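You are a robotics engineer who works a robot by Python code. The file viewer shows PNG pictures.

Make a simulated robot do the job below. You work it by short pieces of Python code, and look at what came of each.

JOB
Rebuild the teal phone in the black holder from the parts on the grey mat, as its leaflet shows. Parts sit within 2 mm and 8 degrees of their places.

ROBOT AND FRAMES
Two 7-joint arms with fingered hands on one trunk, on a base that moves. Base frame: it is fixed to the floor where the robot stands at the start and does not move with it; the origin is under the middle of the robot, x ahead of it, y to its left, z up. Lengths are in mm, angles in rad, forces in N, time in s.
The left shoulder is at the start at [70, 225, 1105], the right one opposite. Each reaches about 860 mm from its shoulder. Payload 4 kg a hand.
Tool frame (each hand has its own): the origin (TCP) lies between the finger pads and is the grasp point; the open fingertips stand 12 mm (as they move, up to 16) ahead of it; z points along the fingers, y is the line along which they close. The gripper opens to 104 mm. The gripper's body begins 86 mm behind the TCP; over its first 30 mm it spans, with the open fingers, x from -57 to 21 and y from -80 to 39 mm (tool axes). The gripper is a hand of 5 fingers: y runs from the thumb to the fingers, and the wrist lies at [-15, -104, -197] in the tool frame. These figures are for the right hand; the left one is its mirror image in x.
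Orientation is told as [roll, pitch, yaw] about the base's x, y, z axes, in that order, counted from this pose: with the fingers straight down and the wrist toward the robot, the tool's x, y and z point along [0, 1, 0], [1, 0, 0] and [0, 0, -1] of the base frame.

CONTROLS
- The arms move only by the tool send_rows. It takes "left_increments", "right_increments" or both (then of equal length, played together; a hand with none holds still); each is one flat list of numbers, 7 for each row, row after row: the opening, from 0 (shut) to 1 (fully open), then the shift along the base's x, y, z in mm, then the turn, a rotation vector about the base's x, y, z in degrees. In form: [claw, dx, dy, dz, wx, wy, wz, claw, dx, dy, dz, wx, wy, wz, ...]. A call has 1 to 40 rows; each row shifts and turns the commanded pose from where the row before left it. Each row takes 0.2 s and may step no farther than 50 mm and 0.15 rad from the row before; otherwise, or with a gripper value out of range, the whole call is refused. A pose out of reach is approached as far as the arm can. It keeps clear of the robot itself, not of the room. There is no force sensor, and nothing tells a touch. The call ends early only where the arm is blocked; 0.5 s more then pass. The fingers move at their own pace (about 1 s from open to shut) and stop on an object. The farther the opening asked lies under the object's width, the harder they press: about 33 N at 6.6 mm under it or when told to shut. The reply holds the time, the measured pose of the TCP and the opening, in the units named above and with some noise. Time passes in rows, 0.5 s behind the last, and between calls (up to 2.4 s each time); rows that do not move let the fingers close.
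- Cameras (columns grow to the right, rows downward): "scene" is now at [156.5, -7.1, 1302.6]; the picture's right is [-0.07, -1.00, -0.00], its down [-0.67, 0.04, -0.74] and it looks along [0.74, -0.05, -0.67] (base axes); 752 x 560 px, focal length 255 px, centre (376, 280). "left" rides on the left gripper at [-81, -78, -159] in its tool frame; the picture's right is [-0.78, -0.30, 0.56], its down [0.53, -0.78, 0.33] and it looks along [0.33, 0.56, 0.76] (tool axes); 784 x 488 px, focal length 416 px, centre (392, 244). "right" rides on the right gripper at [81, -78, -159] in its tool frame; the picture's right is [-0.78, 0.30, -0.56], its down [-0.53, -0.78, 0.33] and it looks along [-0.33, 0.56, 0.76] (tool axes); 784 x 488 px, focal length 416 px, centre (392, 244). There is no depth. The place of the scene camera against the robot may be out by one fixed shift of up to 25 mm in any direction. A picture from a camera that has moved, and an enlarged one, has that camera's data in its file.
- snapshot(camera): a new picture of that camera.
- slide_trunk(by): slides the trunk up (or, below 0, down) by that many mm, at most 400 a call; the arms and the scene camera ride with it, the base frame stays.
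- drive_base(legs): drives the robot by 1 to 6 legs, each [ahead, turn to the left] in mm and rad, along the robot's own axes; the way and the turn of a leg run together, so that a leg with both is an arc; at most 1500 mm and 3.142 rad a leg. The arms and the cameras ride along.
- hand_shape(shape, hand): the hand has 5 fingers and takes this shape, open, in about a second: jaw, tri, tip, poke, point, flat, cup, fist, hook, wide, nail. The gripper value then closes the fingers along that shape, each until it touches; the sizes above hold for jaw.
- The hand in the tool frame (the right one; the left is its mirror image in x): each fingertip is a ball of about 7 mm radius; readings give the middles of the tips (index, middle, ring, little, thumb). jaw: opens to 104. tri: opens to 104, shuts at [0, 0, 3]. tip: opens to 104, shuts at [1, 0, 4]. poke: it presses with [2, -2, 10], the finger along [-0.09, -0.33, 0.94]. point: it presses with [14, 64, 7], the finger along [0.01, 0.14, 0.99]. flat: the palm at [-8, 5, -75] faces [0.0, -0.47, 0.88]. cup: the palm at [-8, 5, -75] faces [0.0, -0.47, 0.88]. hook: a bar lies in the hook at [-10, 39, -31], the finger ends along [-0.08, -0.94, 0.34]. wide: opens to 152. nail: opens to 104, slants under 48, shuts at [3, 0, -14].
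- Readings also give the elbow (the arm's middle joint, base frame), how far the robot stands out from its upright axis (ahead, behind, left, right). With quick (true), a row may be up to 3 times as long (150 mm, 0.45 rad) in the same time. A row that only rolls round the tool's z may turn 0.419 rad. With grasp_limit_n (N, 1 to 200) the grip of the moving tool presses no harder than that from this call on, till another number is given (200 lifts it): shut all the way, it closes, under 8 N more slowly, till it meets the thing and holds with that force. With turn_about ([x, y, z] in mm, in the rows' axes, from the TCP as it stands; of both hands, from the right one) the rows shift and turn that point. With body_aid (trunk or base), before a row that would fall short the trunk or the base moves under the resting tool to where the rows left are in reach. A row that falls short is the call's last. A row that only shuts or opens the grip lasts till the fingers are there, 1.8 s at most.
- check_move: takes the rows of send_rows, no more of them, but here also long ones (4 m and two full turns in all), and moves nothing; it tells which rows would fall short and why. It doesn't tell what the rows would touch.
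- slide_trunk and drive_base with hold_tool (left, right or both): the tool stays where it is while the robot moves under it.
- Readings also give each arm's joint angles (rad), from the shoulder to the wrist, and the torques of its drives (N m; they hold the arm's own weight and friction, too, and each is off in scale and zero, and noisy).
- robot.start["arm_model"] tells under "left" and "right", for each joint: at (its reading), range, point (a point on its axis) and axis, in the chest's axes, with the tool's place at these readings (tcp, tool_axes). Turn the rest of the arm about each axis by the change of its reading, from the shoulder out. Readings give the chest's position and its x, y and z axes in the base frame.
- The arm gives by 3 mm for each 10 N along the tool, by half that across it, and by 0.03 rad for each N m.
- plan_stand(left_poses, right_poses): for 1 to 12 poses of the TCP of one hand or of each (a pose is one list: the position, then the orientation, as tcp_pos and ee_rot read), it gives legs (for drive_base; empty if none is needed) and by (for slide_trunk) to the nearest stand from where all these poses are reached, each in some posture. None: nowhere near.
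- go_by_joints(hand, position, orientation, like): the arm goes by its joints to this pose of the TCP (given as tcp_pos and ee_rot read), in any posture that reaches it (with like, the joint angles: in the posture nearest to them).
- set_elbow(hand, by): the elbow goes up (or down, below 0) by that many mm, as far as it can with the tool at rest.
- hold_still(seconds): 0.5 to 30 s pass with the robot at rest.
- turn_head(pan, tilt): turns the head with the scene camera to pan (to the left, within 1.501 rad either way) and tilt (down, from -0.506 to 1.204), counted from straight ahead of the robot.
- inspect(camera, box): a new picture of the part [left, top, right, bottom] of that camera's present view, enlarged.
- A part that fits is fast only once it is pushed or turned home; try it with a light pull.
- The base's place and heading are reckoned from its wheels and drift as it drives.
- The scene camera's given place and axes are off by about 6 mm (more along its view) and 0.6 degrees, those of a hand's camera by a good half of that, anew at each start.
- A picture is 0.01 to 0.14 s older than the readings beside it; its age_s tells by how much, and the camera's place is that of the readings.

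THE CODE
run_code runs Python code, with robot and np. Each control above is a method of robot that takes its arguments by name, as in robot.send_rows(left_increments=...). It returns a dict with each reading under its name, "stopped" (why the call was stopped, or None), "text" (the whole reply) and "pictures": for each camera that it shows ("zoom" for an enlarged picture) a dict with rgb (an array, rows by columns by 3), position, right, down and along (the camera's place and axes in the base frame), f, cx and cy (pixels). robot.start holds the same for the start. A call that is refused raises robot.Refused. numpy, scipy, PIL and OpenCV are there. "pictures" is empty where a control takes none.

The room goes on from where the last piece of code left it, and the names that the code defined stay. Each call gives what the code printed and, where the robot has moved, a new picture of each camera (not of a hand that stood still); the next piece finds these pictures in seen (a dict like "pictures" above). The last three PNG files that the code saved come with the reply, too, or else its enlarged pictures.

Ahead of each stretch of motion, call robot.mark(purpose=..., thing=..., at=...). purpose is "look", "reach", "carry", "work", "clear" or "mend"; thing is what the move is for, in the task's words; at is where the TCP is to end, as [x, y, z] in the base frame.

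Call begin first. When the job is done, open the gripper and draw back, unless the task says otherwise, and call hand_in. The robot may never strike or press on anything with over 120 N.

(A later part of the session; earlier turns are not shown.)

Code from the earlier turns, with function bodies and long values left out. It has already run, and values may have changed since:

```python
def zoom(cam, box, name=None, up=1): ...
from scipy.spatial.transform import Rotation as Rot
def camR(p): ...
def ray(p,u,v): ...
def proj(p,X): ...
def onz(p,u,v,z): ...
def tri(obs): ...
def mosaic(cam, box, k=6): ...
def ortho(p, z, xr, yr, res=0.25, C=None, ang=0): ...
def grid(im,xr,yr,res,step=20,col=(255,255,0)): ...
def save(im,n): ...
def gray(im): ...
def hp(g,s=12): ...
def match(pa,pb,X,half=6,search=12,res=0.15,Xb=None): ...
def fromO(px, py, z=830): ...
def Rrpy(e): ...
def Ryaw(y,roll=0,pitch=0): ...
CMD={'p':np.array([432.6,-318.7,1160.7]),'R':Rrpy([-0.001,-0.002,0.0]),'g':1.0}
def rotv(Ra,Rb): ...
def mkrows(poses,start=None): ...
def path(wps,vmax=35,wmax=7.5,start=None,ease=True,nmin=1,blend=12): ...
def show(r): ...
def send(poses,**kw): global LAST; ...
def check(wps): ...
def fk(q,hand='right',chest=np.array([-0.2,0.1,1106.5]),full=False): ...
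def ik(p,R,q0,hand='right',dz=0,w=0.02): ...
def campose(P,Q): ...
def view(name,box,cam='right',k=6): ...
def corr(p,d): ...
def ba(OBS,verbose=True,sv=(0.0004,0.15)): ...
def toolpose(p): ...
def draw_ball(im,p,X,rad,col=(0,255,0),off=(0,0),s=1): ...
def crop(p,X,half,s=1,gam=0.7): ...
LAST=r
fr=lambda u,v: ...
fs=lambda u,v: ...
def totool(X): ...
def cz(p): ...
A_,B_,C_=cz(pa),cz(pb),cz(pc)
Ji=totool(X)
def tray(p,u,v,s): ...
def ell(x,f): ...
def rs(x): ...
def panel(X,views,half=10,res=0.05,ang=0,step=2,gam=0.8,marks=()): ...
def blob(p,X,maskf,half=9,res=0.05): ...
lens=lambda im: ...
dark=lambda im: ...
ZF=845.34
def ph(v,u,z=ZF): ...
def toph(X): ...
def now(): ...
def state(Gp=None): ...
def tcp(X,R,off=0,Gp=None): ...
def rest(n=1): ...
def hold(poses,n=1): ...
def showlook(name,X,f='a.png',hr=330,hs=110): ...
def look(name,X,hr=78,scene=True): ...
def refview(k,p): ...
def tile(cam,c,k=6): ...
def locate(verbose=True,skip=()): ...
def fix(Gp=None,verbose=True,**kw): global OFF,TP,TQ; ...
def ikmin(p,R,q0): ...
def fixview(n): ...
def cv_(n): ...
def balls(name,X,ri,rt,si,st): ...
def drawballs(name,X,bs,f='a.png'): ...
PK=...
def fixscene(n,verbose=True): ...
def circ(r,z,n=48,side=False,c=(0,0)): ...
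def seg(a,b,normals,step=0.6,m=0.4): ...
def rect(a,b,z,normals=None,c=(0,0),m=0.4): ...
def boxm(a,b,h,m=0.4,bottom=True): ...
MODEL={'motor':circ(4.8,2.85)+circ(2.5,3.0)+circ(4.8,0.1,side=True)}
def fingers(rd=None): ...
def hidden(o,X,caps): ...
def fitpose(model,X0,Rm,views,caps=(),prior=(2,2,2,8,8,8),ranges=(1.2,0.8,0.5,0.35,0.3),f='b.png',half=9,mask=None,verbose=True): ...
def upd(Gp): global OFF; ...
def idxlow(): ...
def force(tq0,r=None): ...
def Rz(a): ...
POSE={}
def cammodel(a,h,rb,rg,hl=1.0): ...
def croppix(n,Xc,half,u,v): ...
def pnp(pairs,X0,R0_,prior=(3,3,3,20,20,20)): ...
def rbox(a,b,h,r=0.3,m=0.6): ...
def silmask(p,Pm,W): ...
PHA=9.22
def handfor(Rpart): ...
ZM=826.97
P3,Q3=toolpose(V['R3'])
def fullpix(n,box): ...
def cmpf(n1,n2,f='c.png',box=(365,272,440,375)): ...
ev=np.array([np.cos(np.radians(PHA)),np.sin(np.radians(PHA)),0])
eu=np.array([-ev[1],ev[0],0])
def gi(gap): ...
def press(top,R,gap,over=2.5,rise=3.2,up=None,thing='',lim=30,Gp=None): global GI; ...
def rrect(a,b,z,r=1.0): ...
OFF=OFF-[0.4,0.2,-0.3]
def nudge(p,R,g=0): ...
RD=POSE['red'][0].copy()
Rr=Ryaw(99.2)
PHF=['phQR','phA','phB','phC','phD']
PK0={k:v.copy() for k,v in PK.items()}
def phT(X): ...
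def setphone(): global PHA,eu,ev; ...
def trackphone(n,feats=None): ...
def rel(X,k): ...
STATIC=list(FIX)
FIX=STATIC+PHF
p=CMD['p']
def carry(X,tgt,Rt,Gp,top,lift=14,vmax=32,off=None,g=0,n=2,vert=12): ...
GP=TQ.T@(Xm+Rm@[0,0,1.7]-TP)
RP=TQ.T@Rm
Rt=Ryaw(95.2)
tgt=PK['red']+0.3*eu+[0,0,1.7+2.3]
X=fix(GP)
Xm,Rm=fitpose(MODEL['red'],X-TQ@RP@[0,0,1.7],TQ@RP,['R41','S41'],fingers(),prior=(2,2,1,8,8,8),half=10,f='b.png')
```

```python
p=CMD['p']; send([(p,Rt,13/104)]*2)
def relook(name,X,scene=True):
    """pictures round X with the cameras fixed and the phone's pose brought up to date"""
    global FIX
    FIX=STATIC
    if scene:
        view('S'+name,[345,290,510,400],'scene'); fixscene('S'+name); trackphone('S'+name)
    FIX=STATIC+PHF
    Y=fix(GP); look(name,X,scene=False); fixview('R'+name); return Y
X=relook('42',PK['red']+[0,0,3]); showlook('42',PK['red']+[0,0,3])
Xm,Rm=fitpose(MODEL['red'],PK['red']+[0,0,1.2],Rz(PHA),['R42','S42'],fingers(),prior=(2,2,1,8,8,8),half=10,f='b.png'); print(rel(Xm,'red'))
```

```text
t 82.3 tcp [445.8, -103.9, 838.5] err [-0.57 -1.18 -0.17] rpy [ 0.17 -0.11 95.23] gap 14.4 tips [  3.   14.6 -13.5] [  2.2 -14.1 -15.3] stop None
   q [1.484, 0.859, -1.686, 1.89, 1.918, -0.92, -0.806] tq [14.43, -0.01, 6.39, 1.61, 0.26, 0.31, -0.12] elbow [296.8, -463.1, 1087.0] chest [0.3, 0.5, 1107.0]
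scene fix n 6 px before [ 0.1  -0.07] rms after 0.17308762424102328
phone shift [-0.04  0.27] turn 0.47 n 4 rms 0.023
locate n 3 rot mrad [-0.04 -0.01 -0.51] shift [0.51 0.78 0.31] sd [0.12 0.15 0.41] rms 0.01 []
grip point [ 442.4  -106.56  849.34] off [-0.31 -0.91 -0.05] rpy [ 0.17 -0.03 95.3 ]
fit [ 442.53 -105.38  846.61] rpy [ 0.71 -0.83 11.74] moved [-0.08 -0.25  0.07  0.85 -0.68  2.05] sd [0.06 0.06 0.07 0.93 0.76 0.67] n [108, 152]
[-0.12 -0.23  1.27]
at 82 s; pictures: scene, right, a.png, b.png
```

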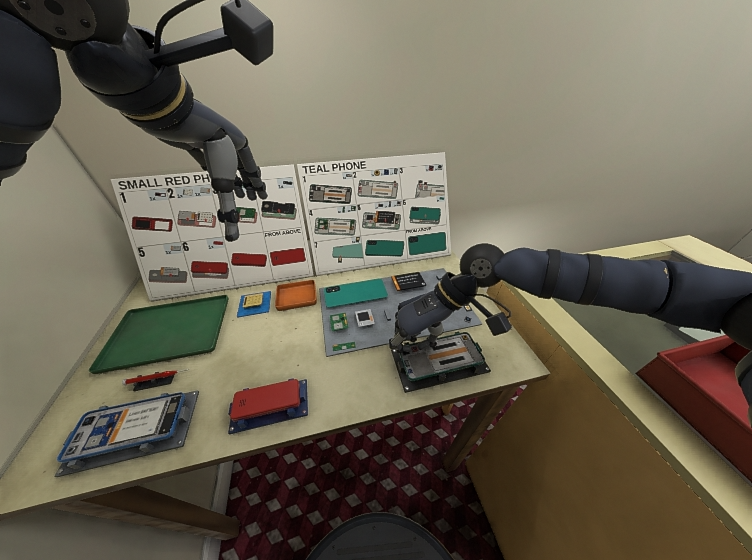

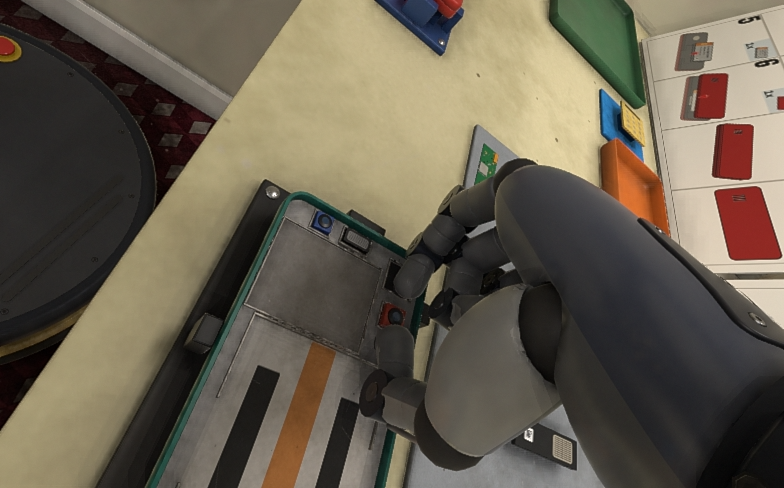

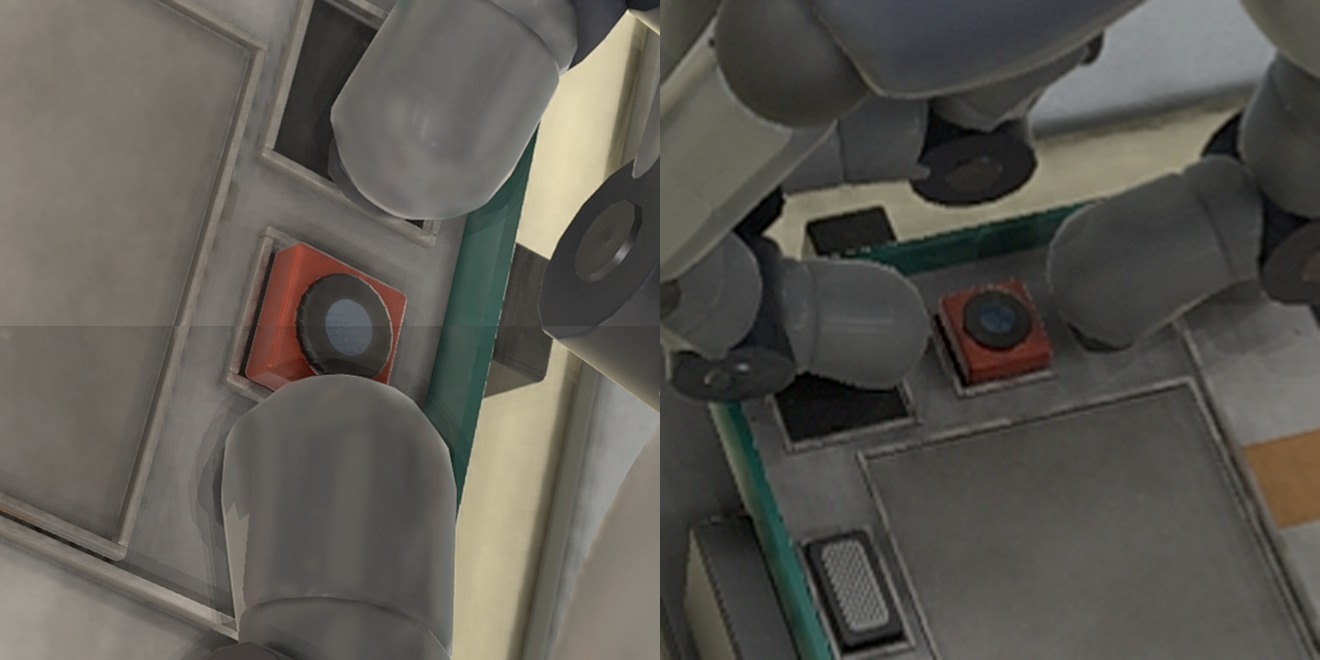

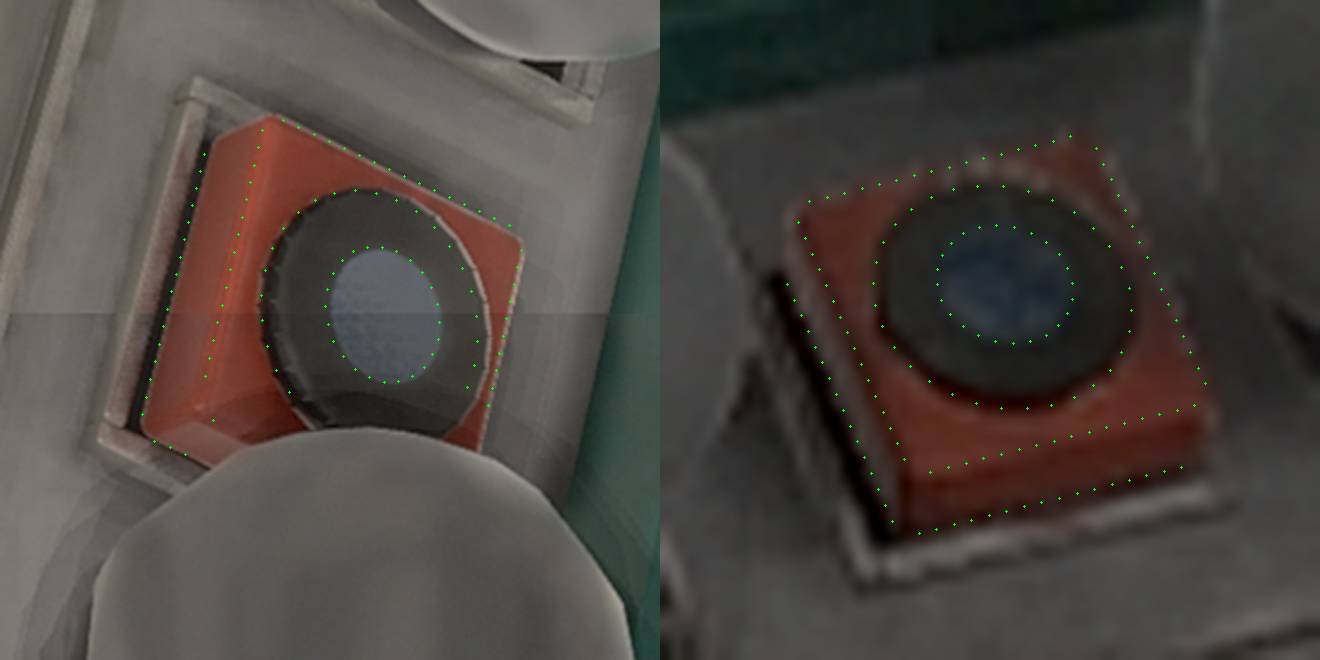

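```python
top=np.r_[Xm[:2],ZF+4.3]
X=press(top,Ryaw(99),13,over=2.3,thing='red camera')
look('43',top); fixview('R43'); fixscene('S43'); showlook('43',top)
Y,e=tri([(cv_('R2'),2*1046,2*478),(A_,155/1.6,382/1.6)]); PIP=Q3.T@(Y-P3); print('index PIP disc',PIP,e)
SV=np.array([524.7,-249.52,ZM])
for yaw in(143.5,):
    Rr=Ryaw(yaw); O=tcp(SV,Rr)
    for nm,pt in(('PIP+x',PIP),('PIP-x',PIP+[-17,0,0]),('DIP',Ji+[-8,0,0]),('midDIP',np.array([-9,3,-33.3]))):
        print(yaw,nm,toph(O+Rr@pt))
```

```text
t 84.0 tcp [448.0, -115.5, 841.0] err [-0.87  0.67  2.62] rpy [ 0.06 -0.29 98.95] gap 13.9 tips [  3.3  13.  -15. ] [  3.1 -14.1 -14.3] stop None
   q [1.466, 0.871, -1.658, 1.854, 1.969, -0.977, -0.923] tq [12.24, -0.04, 4.78, 1.25, -0.11, -0.1, -0.23] elbow [296.3, -464.5, 1083.8] chest [-0.1, 0.8, 1107.1]
locate n 3 rot mrad [0.63 0.12 0.69] shift [-0.14  1.44 -0.  ] sd [0.11 0.16 0.34] rms 0.02 []
grip point [ 443.24 -103.38  848.56] off [0.37 1.09 1.18] rpy [ 0.1  -0.34 98.91]
tip vs top [ 0.71  2.   -1.08] force [0.27 0.5  4.55]
scene fix n 7 px before [ 0.08 -0.02] rms after 0.11592685377407722
index PIP disc [ 10.57  47.03 -37.66] [0.42, 0.42]
143.5 PIP+x [ 42.26 -61.5   10.29]
143.5 PIP-x [ 54.5  -49.7   10.29]
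143.5 DIP [ 57.76 -65.19  -8.53]
143.5 midDIP [ 86.91 -79.62   5.93]
at 84 s; pictures: scene, right, a.png
```

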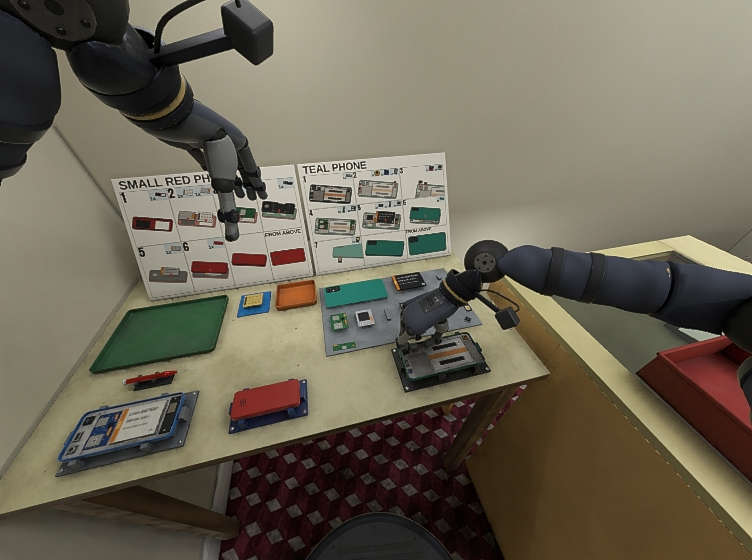

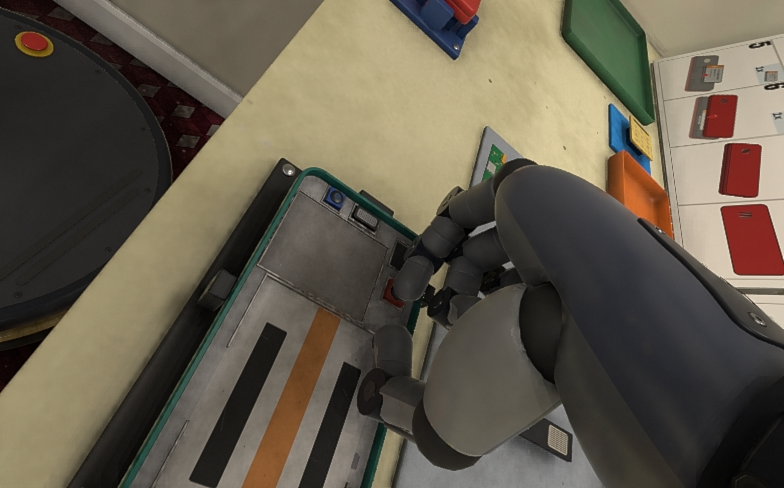

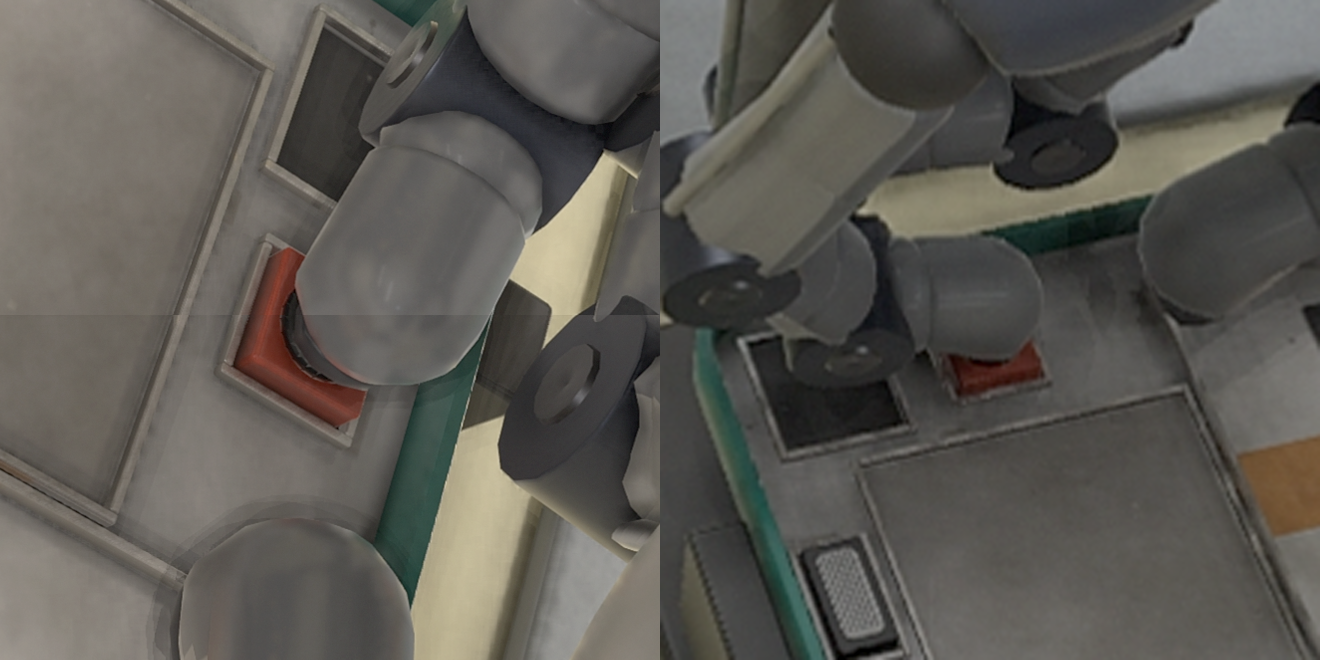

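```python
Rs=Ryaw(140.5); offs=np.array([-0.8,0.9,-0.9]); g=18/104; R=CMD['R']
robot.mark(purpose="reach", thing="silver camera (step 3)", at=[float(x) for x in tcp(SV,Rs,offs)])
send(hold(path([(CMD['p']+[0,0,15],R,CMD['g']),(CMD['p']+[4,-8,28],Ryaw(101),g),(tcp(SV+[0,0,46],Rs,offs),Rs,g),(tcp(SV+[0,0,14],Rs,offs),Rs,g)],vmax=30,blend=9),2),grasp_limit_n=5)
def chkphone(name,parts):
    global FIX
    FIX=STATIC; view('S'+name,[345,280,510,400],'scene'); fixscene('S'+name); trackphone('S'+name); FIX=STATIC+PHF
    for k,m,h in parts:
        Xm,Rm=fitpose(m,PK[k],Rz(PHA),['S'+name],prior=(0.1,0.1,2,.1,.1,8),half=h,f=None,verbose=False); print(k,rel(Xm,k),Rot.from_matrix(Rm).as_euler('xyz',degrees=True)[2]-PHA)
def camtop(a,h,rb,rg): return rect(a/2,a/2,h,m=0.6)+circ(rb,h+0.33,32)+circ(rg,h+1,24)
chkphone('44p',[('red',camtop(9.65,3.3,3.85,2.03),10)])
X=fix(); print(X-SV)
look('44',SV+[0,0,8]); fixview('R44'); fixscene('S44'); showlook('44',SV+[0,0,8])
POSE['silver']=fitpose(MODEL['silver'],SV,Rz(53.5),['R44','R2','S19'],prior=(1,1,.01,.01,.01,5),f='b.png',half=11,ranges=(0.5,0.3,0.3))
```

```text
t 86.4 tcp [524.2, -247.9, 831.8] err [-2.39 -1.63 -1.07] rpy [ -0.34   0.06 140.43] gap 18.5 tips [  2.8  16.8 -13.8] [  1.6 -17.3 -15.1] stop None
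   q [1.45, 0.707, -1.604, 1.175, 2.121, -1.693, -1.988] tq [17.71, -0.04, 5.58, 1.12, 0.46, -0.38, -0.1] elbow [331.6, -424.4, 1075.0] chest [-1.0, 0.2, 1105.3]
scene fix n 7 px before [ 0.03 -0.09] rms after 0.17580873411150938
phone shift [-0.05  0.29] turn 0.45 n 5 rms 0.021
red [-0.04 -0.04 -0.05] 1.5535649883895548
locate n 8 rot mrad [-1.1   0.16 -0.75] shift [-0.58  1.25 -0.63] sd [0.09 0.09 0.2 ] rms 0.02 []
grip point [ 523.69 -248.87  840.66] off [-1.81  1.55 -1.21] rpy [ -0.3    0.03 140.52]
[-1.01  0.65 13.69]
scene fix n 6 px before [-0.02 -0.08] rms after 0.07664538161753177
fit [ 524.47 -249.54  826.96] rpy [-0.    0.   54.42] moved [-0.23 -0.02 -0.01 -0.   -0.    0.92] sd [0.02 0.02 0.02 0.01 0.01 0.28] n [147, 166, 163]
at 86 s; pictures: scene, right, a.png, b.png
```

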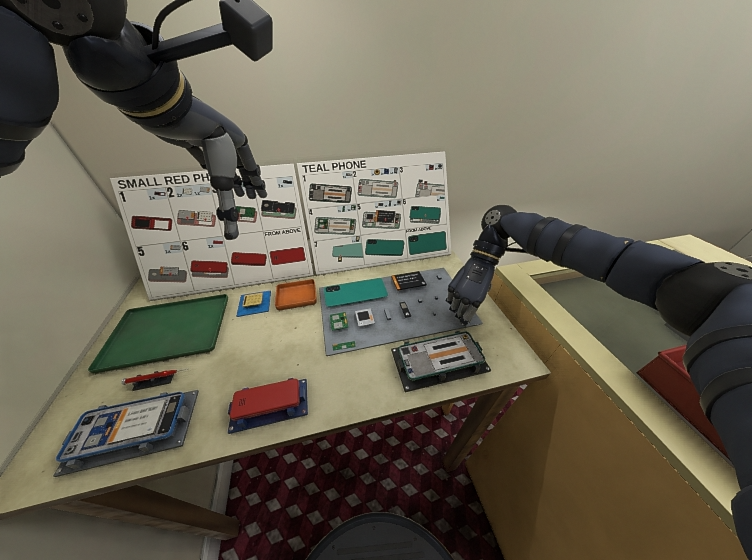

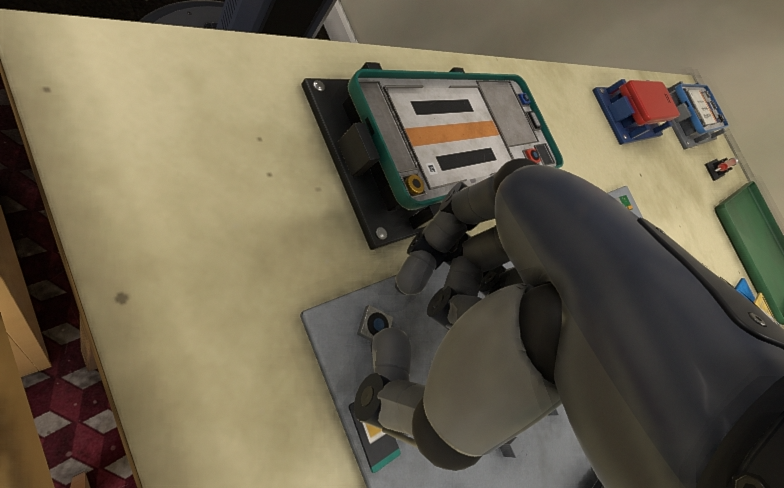

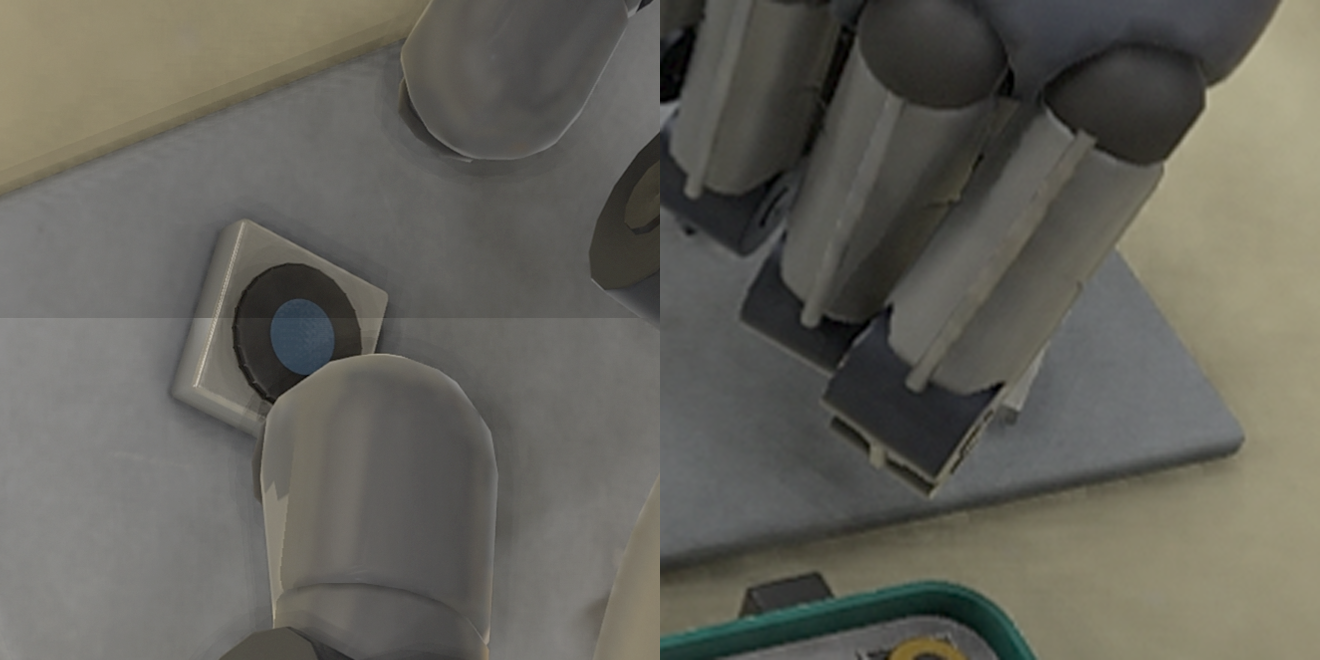

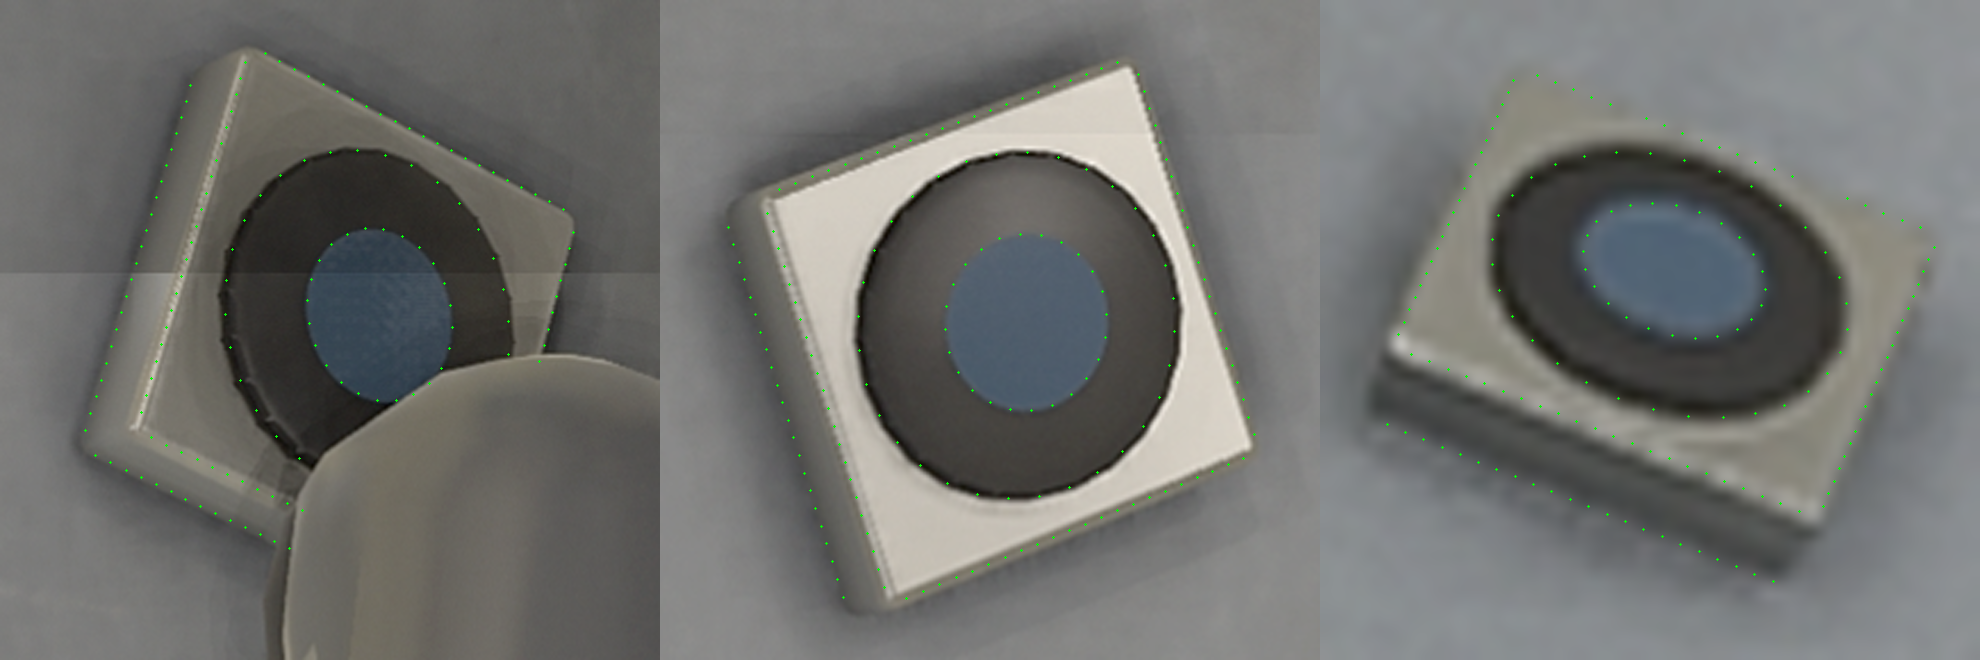

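```python
SV=np.array([524.55,-249.55,ZM]); Rs=Ryaw(141.5); tq0=np.array(LAST['right_joint torques'])
send(hold(path([(tcp(SV+[0,0,9],Rs,OFF),Rs,g),(tcp(SV+[0,0,-0.2],Rs,OFF),Rs,g)],vmax=6,blend=2),1))
X=fix(); e=TQ.T@(X-SV); print(e, force(tq0))
assert abs(e[0])<0.9 and abs(e[1])<1.5 and abs(e[2])<0.7
p=CMD['p']
robot.mark(purpose="carry", thing="silver camera to its pocket", at=[float(x) for x in tcp(PK['silver']+[0,0,5],Ryaw(99.7))])
send([(p,Rs,0.0)]*2,grasp_limit_n=5)
X=fix()
look('45',SV+[0,0,3],scene=False); fixview('R45')
Xm,Rm=fitpose(MODEL['silver'],SV,Rz(53),['R45'],fingers(),prior=(2,2,0.2,3,3,8),half=16,f='b.png'); print(Xm-SV,TQ.T@(Xm-TP))
```

```text
t 87.6 tcp [527.4, -246.1, 819.0] err [0.03 0.83 0.02] rpy [ -0.29   0.11 141.35] gap 18.6 tips [  2.8  16.8 -13.8] [  1.6 -17.3 -15.1] stop None
   q [1.426, 0.691, -1.604, 1.145, 2.105, -1.688, -2.021] tq [17.51, 0.14, 5.64, 0.95, 0.37, -0.48, -0.15] elbow [335.6, -419.8, 1068.8] chest [-1.0, 0.2, 1105.3]
locate n 5 rot mrad [0.42 0.29 0.3 ] shift [-0.57  1.33  1.  ] sd [0.11 0.13 0.23] rms 0.02 []
grip point [ 525.65 -249.48  826.96] off [-0.7   1.62 -1.02] rpy [ -0.32   0.02 141.29]
[-0.74 -0.82  0.01] [ 0.04  0.48 -0.12]
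t 88.9 tcp [527.4, -246.2, 819.2] err [0.03 0.73 0.22] rpy [ -0.29   0.11 141.35] gap 10.1 tips [  4.3  11.6 -13.9] [  2.8 -13.2 -15. ] stop None
   q [1.426, 0.691, -1.604, 1.145, 2.105, -1.689, -2.019] tq [18.06, 0.15, 5.19, 1.29, 0.5, -0.49, -0.09] elbow [335.6, -419.8, 1068.8] chest [-1.1, 0.2, 1105.3]
locate n 5 rot mrad [0.43 0.24 0.24] shift [-0.6   1.33  0.97] sd [0.11 0.13 0.23] rms 0.02 []
grip point [ 525.64 -249.61  827.2 ] off [-0.72  1.49 -0.78] rpy [ -0.31   0.03 141.28]
fit [ 524.99 -250.2   827.04] rpy [ 2.02  0.88 55.69] moved [ 0.44 -0.65  0.07  0.46  2.15  2.67] sd [0.07 0.18 0.22 0.61 0.91 0.54] n [112]
[ 0.44 -0.65  0.07] [ 4.76 -1.66 -8.84]
at 89 s; pictures: scene, right, b.png
```

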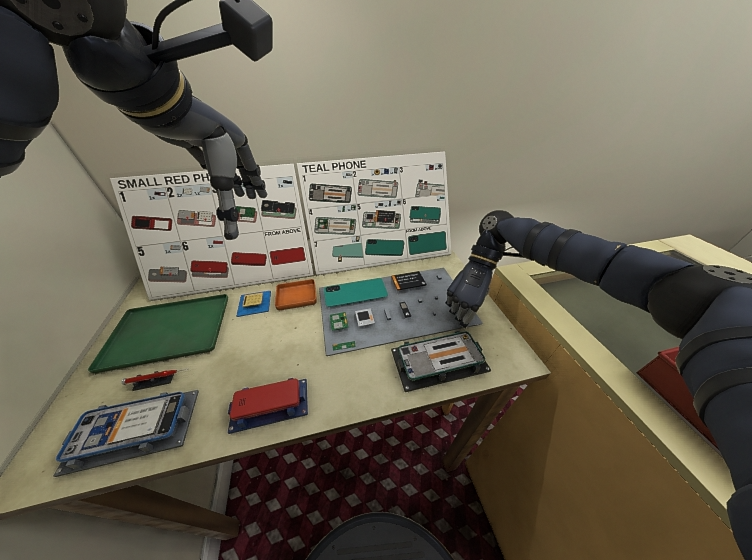

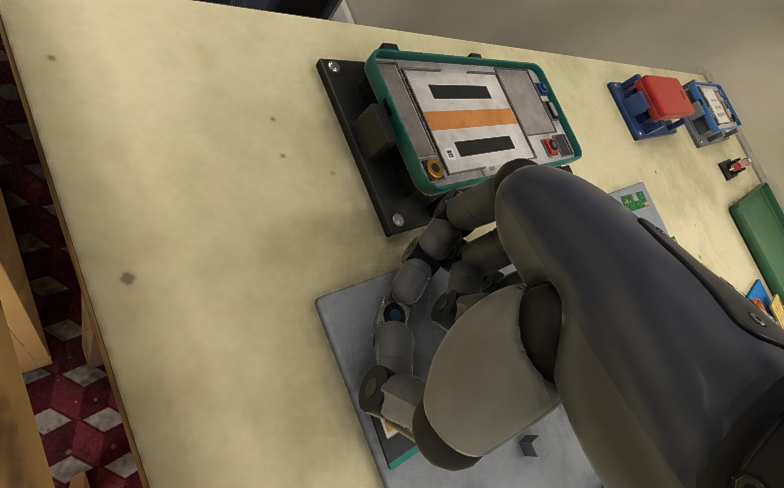

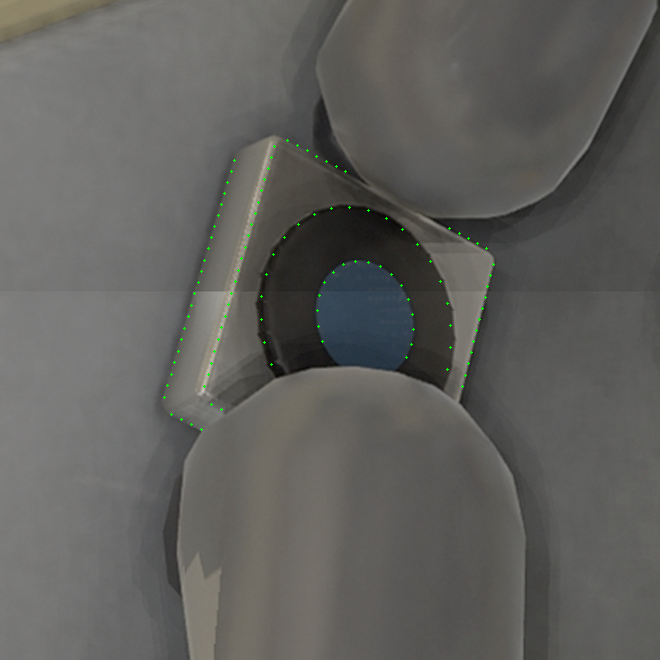

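```python
GP=TQ.T@(Xm-TP); RP=TQ.T@Rz(55.7)@Rz(0); X=upd(GP); Rt=Ryaw(95.0)
carry(X,PK['silver']+[0,0,12],Rt,GP,876,off=np.array([-0.2,-0.1,-0.2]))
X=fix(GP); print(rel(X,'silver'))
look('46',X+[0,0,3]); fixview('R46'); fixscene('S46'); showlook('46',X+[0,0,2])
Xm,Rm=fitpose(MODEL['silver'],X,TQ@RP,['R46','S46'],fingers(),prior=(2,2,1,8,8,8),half=12,f='b.png'); print(rel(Xm,'silver'),TQ.T@(Xm-TP))
save(panel(PK['silver']+[0,0,1.15],['S44p','R46'],10,0.05,PHA,marks=[(7.7,7.7)]),'c.png')
```

```text
t 92.0 tcp [443.9, -85.4, 849.0] err [-0.25 -1.16  0.3 ] rpy [ 0.06 -0.23 95.  ] gap 9.7 tips [  4.3  11.6 -13.9] [  2.8 -13.2 -15. ] stop None
   q [1.504, 0.819, -1.682, 1.902, 1.899, -0.911, -0.737] tq [14.94, -0.42, 6.91, 1.19, 0.19, 0.4, -0.1] elbow [306.7, -450.1, 1089.9] chest [-0.8, 0.8, 1106.9]
locate n 3 rot mrad [0.09 0.16 1.44] shift [ 0.54 -0.   -0.04] sd [0.12 0.06 0.31] rms 0.03 []
grip point [439.56 -86.58 856.79] off [ 0.01 -0.26 -0.75] rpy [ 0.12 -0.26 95.02]
[ 0.18 -0.2  11.45]
scene fix n 7 px before [ 0.03 -0.06] rms after 0.13765891455099624
fit [439.8  -86.72 856.27] rpy [ 1.81 -3.09  8.6 ] moved [ 0.23 -0.14 -0.52  2.02 -3.22 -0.81] sd [0.05 0.08 0.1  0.84 0.55 0.46] n [115, 127]
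[ 0.39 -0.37 10.93] [ 4.54 -1.83 -8.32]
at 92 s; pictures: scene, right, a.png, b.png, c.png
```

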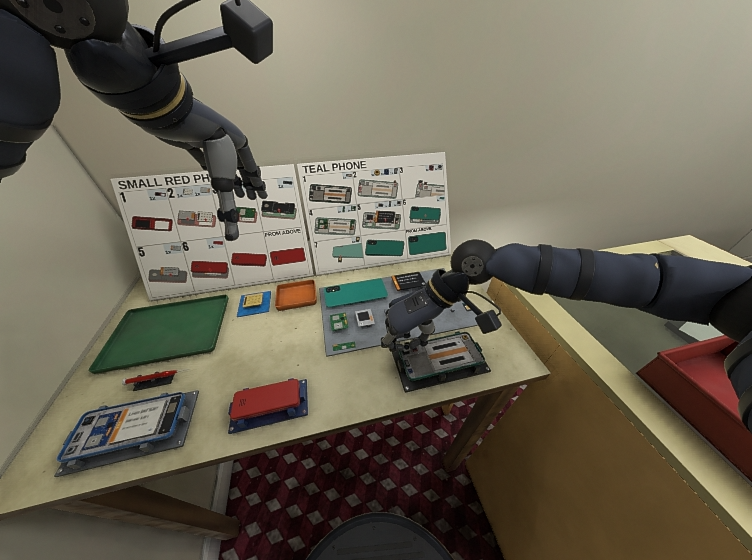

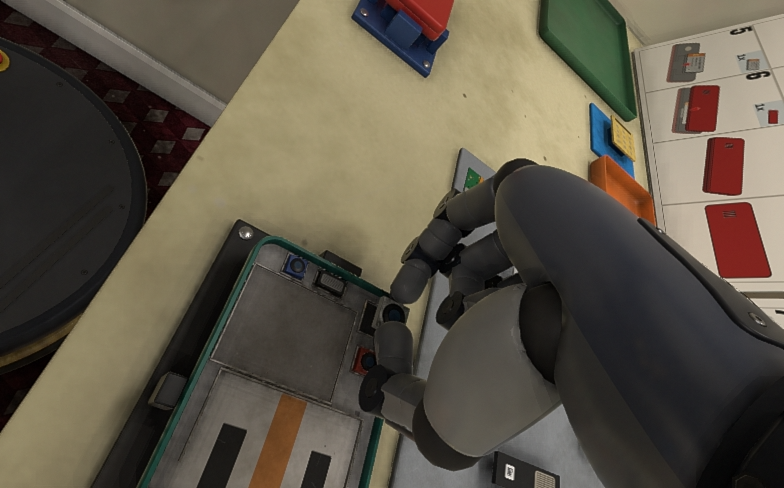

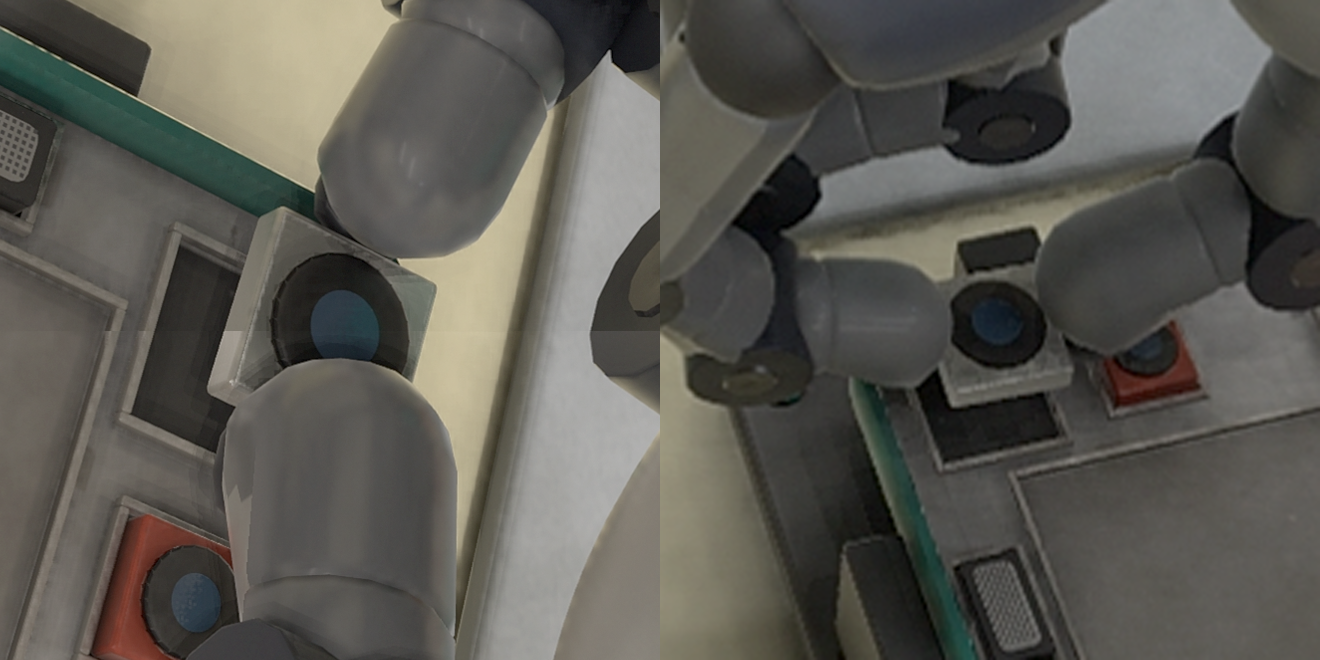

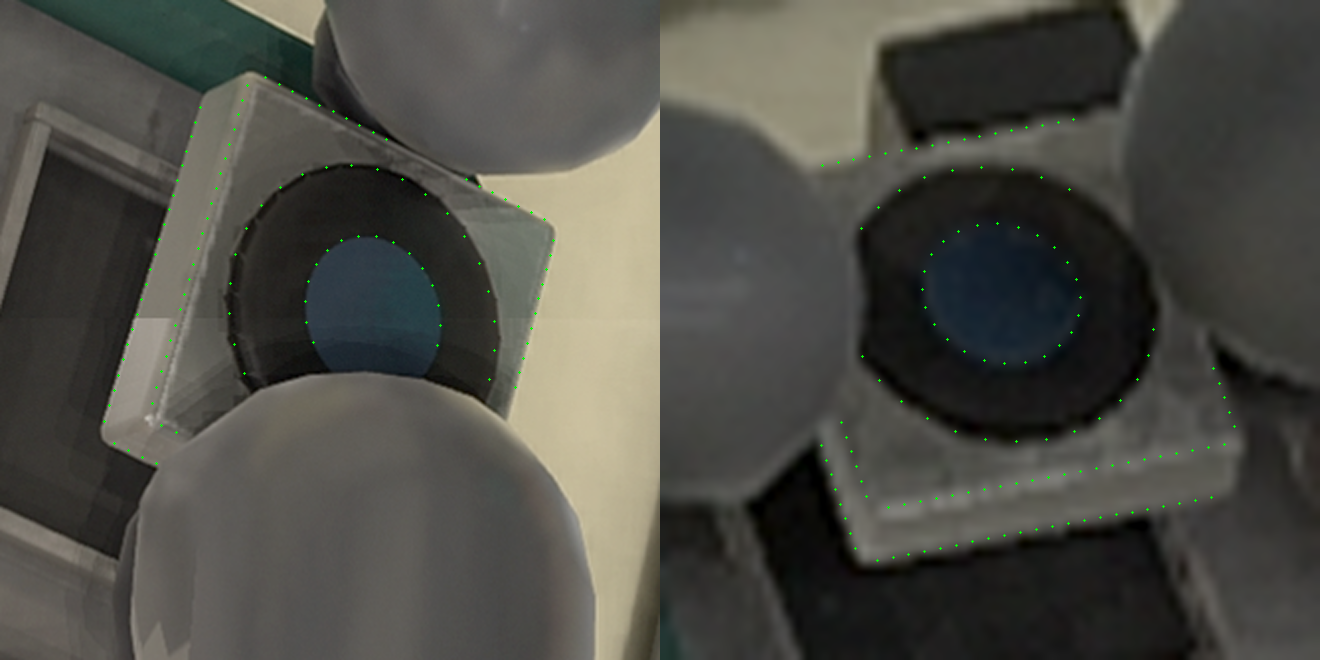

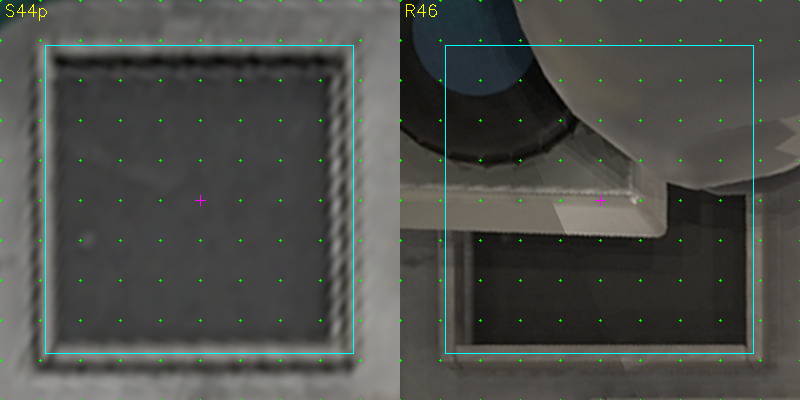

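```python
GP=TQ.T@(Xm+Rm@[0,0,1.75]-TP); RP=TQ.T@Rm; X=upd(GP); Rt=Ryaw(95.8)
tgt=PK['silver']+0.35*eu+[0,0,1.75+4.7]
send(hold(path([(tcp(tgt+[0,0,3.5],Rt,OFF,GP),Rt,0),(tcp(tgt,Rt,OFF,GP),Rt,0)],vmax=4,blend=1),2),grasp_limit_n=2.5)
X=fix(GP); print(rel(X,'silver'))
look('47',X); fixview('R47'); fixscene('S47'); showlook('47',X)
Xm,Rm=fitpose(MODEL['silver'],X-TQ@RP@[0,0,1.75],TQ@RP,['R47','S47'],fingers(),prior=(2,2,1,8,8,8),half=12,f='b.png'); print(rel(Xm+Rm@[0,0,1.75],'silver'),TQ.T@(Xm-TP))
```

```text
t 93.4 tcp [444.4, -83.4, 843.2] err [0.7  0.06 0.73] rpy [ 0.06 -0.17 95.51] gap 10.0 tips [  3.1  11.2 -14.2] [  2.8 -13.2 -15. ] stop None
   q [1.534, 0.808, -1.721, 1.895, 1.925, -0.894, -0.756] tq [14.96, 0.35, 6.69, 1.31, 0.3, 0.34, -0.12] elbow [312.0, -451.7, 1090.9] chest [-1.0, 1.5, 1102.8]
locate n 3 rot mrad [-0.08  0.9  -0.07] shift [ 0.06 -0.41 -1.05] sd [0.13 0.06 0.33] rms 0.02 []
grip point [440.53 -85.32 852.71] off [1.25 0.49 0.17] rpy [ 0.08 -0.26 95.55]
[1.35 0.88 7.37]
scene fix n 8 px before [ 0.06 -0.02] rms after 0.1142432922559559
fit [440.79 -84.89 850.97] rpy [ 1.05 -4.88  8.52] moved [ 0.17  0.36  0.01 -0.48 -1.84 -0.66] sd [0.05 0.09 0.09 0.93 0.55 0.61] n [110, 127]
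[1.52 1.23 7.37] [ 4.34 -1.48 -8.32]
at 93 s; pictures: scene, right, a.png, b.png
```

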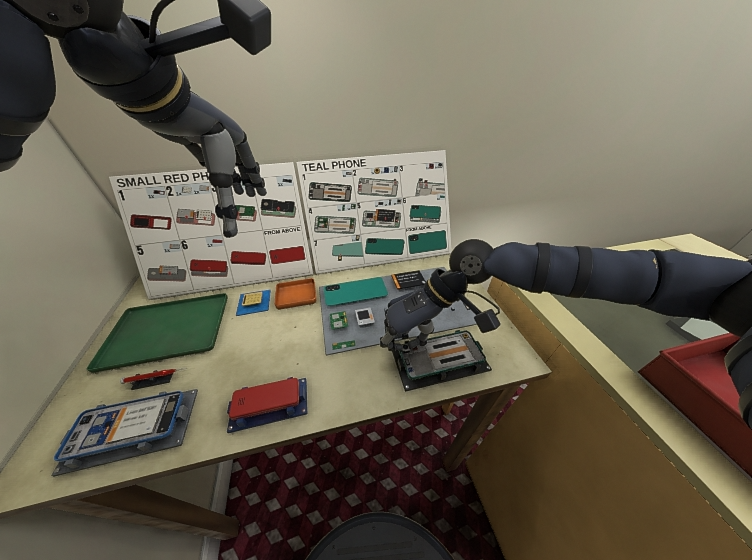

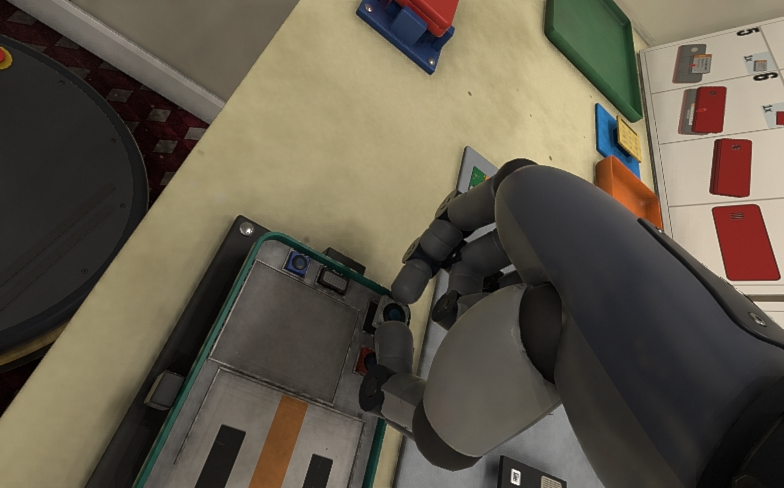

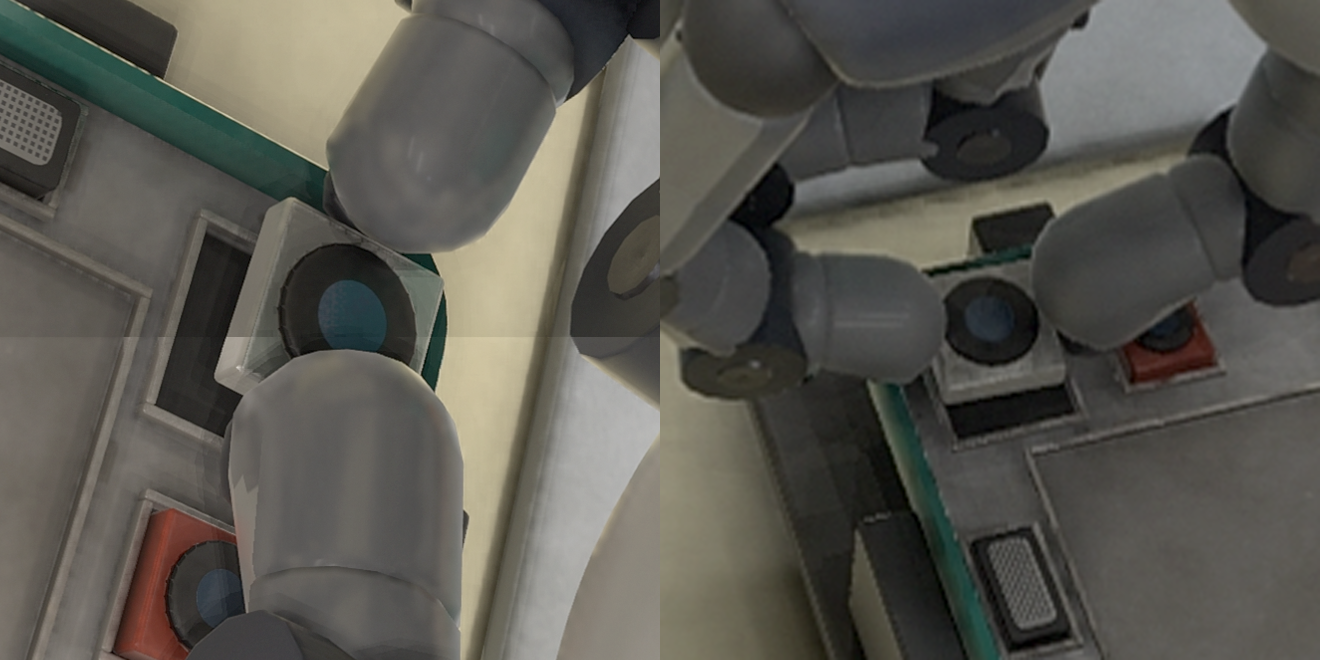

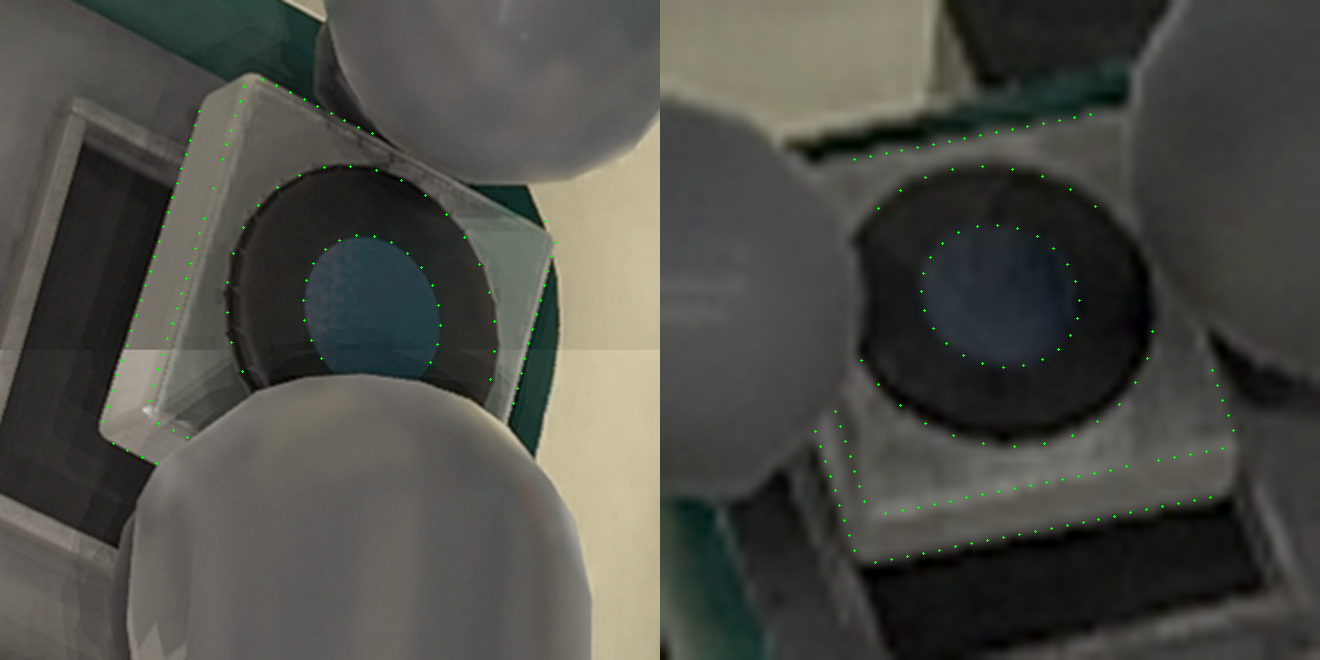

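```python
GP=TQ.T@(Xm+Rm@[0,0,1.75]-TP); RP=TQ.T@Rm; X=upd(GP)
tgt=PK['silver']+0.1*eu+[0,0,1.75+4.7]
send(hold(path([(tcp(tgt,Rt,OFF,GP),Rt,0)],vmax=4),2))
X=fix(GP); print(rel(X,'silver'))
look('48',X); fixview('R48'); fixscene('S48')
Xm,Rm=fitpose(MODEL['silver'],X-TQ@RP@[0,0,1.75],TQ@RP,['R48','S48'],fingers(),prior=(2,2,1,8,8,8),half=12,f='a.png'); e=rel(Xm+Rm@[0,0,1.75],'silver'); print(e,TQ.T@(Xm-TP))
if np.abs(e[:2]).max()<0.45:
    send([(CMD['p'],Rt,17/104)]*2)
    X=fix(GP); look('49',PK['silver']+[0,0,3]); fixview('R49'); fixscene('S49')
    Xm,Rm=fitpose(MODEL['silver'],PK['silver']+[0,0,1.2],Rz(PHA),['R49','S49'],fingers(),prior=(2,2,1,8,8,8),half=12,f='b.png'); print(rel(Xm,'silver'))
```

```text
t 94.1 tcp [441.6, -86.2, 842.9] err [-0.79 -1.36  1.35] rpy [ 0.06 -0.17 95.51] gap 10.0 tips [  3.1  11.2 -14.2] [  2.8 -13.2 -15. ] stop None
   q [1.532, 0.817, -1.723, 1.904, 1.922, -0.89, -0.756] tq [15.01, -0.6, 6.88, 1.39, 0.31, 0.36, -0.11] elbow [311.9, -451.5, 1092.5] chest [-1.1, 1.5, 1102.8]
locate n 3 rot mrad [-0.    0.51 -0.57] shift [-0.72 -0.07 -0.71] sd [0.14 0.07 0.32] rms 0.02 []
grip point [438.34 -87.06 851.52] off [ 0.26 -0.26 -0.1 ] rpy [ 0.07 -0.23 95.53]
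[-1.11 -0.47  6.18]
scene fix n 7 px before [ 0.2  -0.15] rms after 0.14367604819327048
fit [438.54 -86.97 849.71] rpy [ 1.25 -5.26  8.42] moved [ 0.06  0.04 -0.06  0.28 -0.33 -0.06] sd [0.06 0.09 0.1  0.91 0.58 0.6 ] n [109, 127]
[-1.05 -0.45  6.11] [ 4.27 -1.45 -8.26]
at 94 s; pictures: scene, a.png
```

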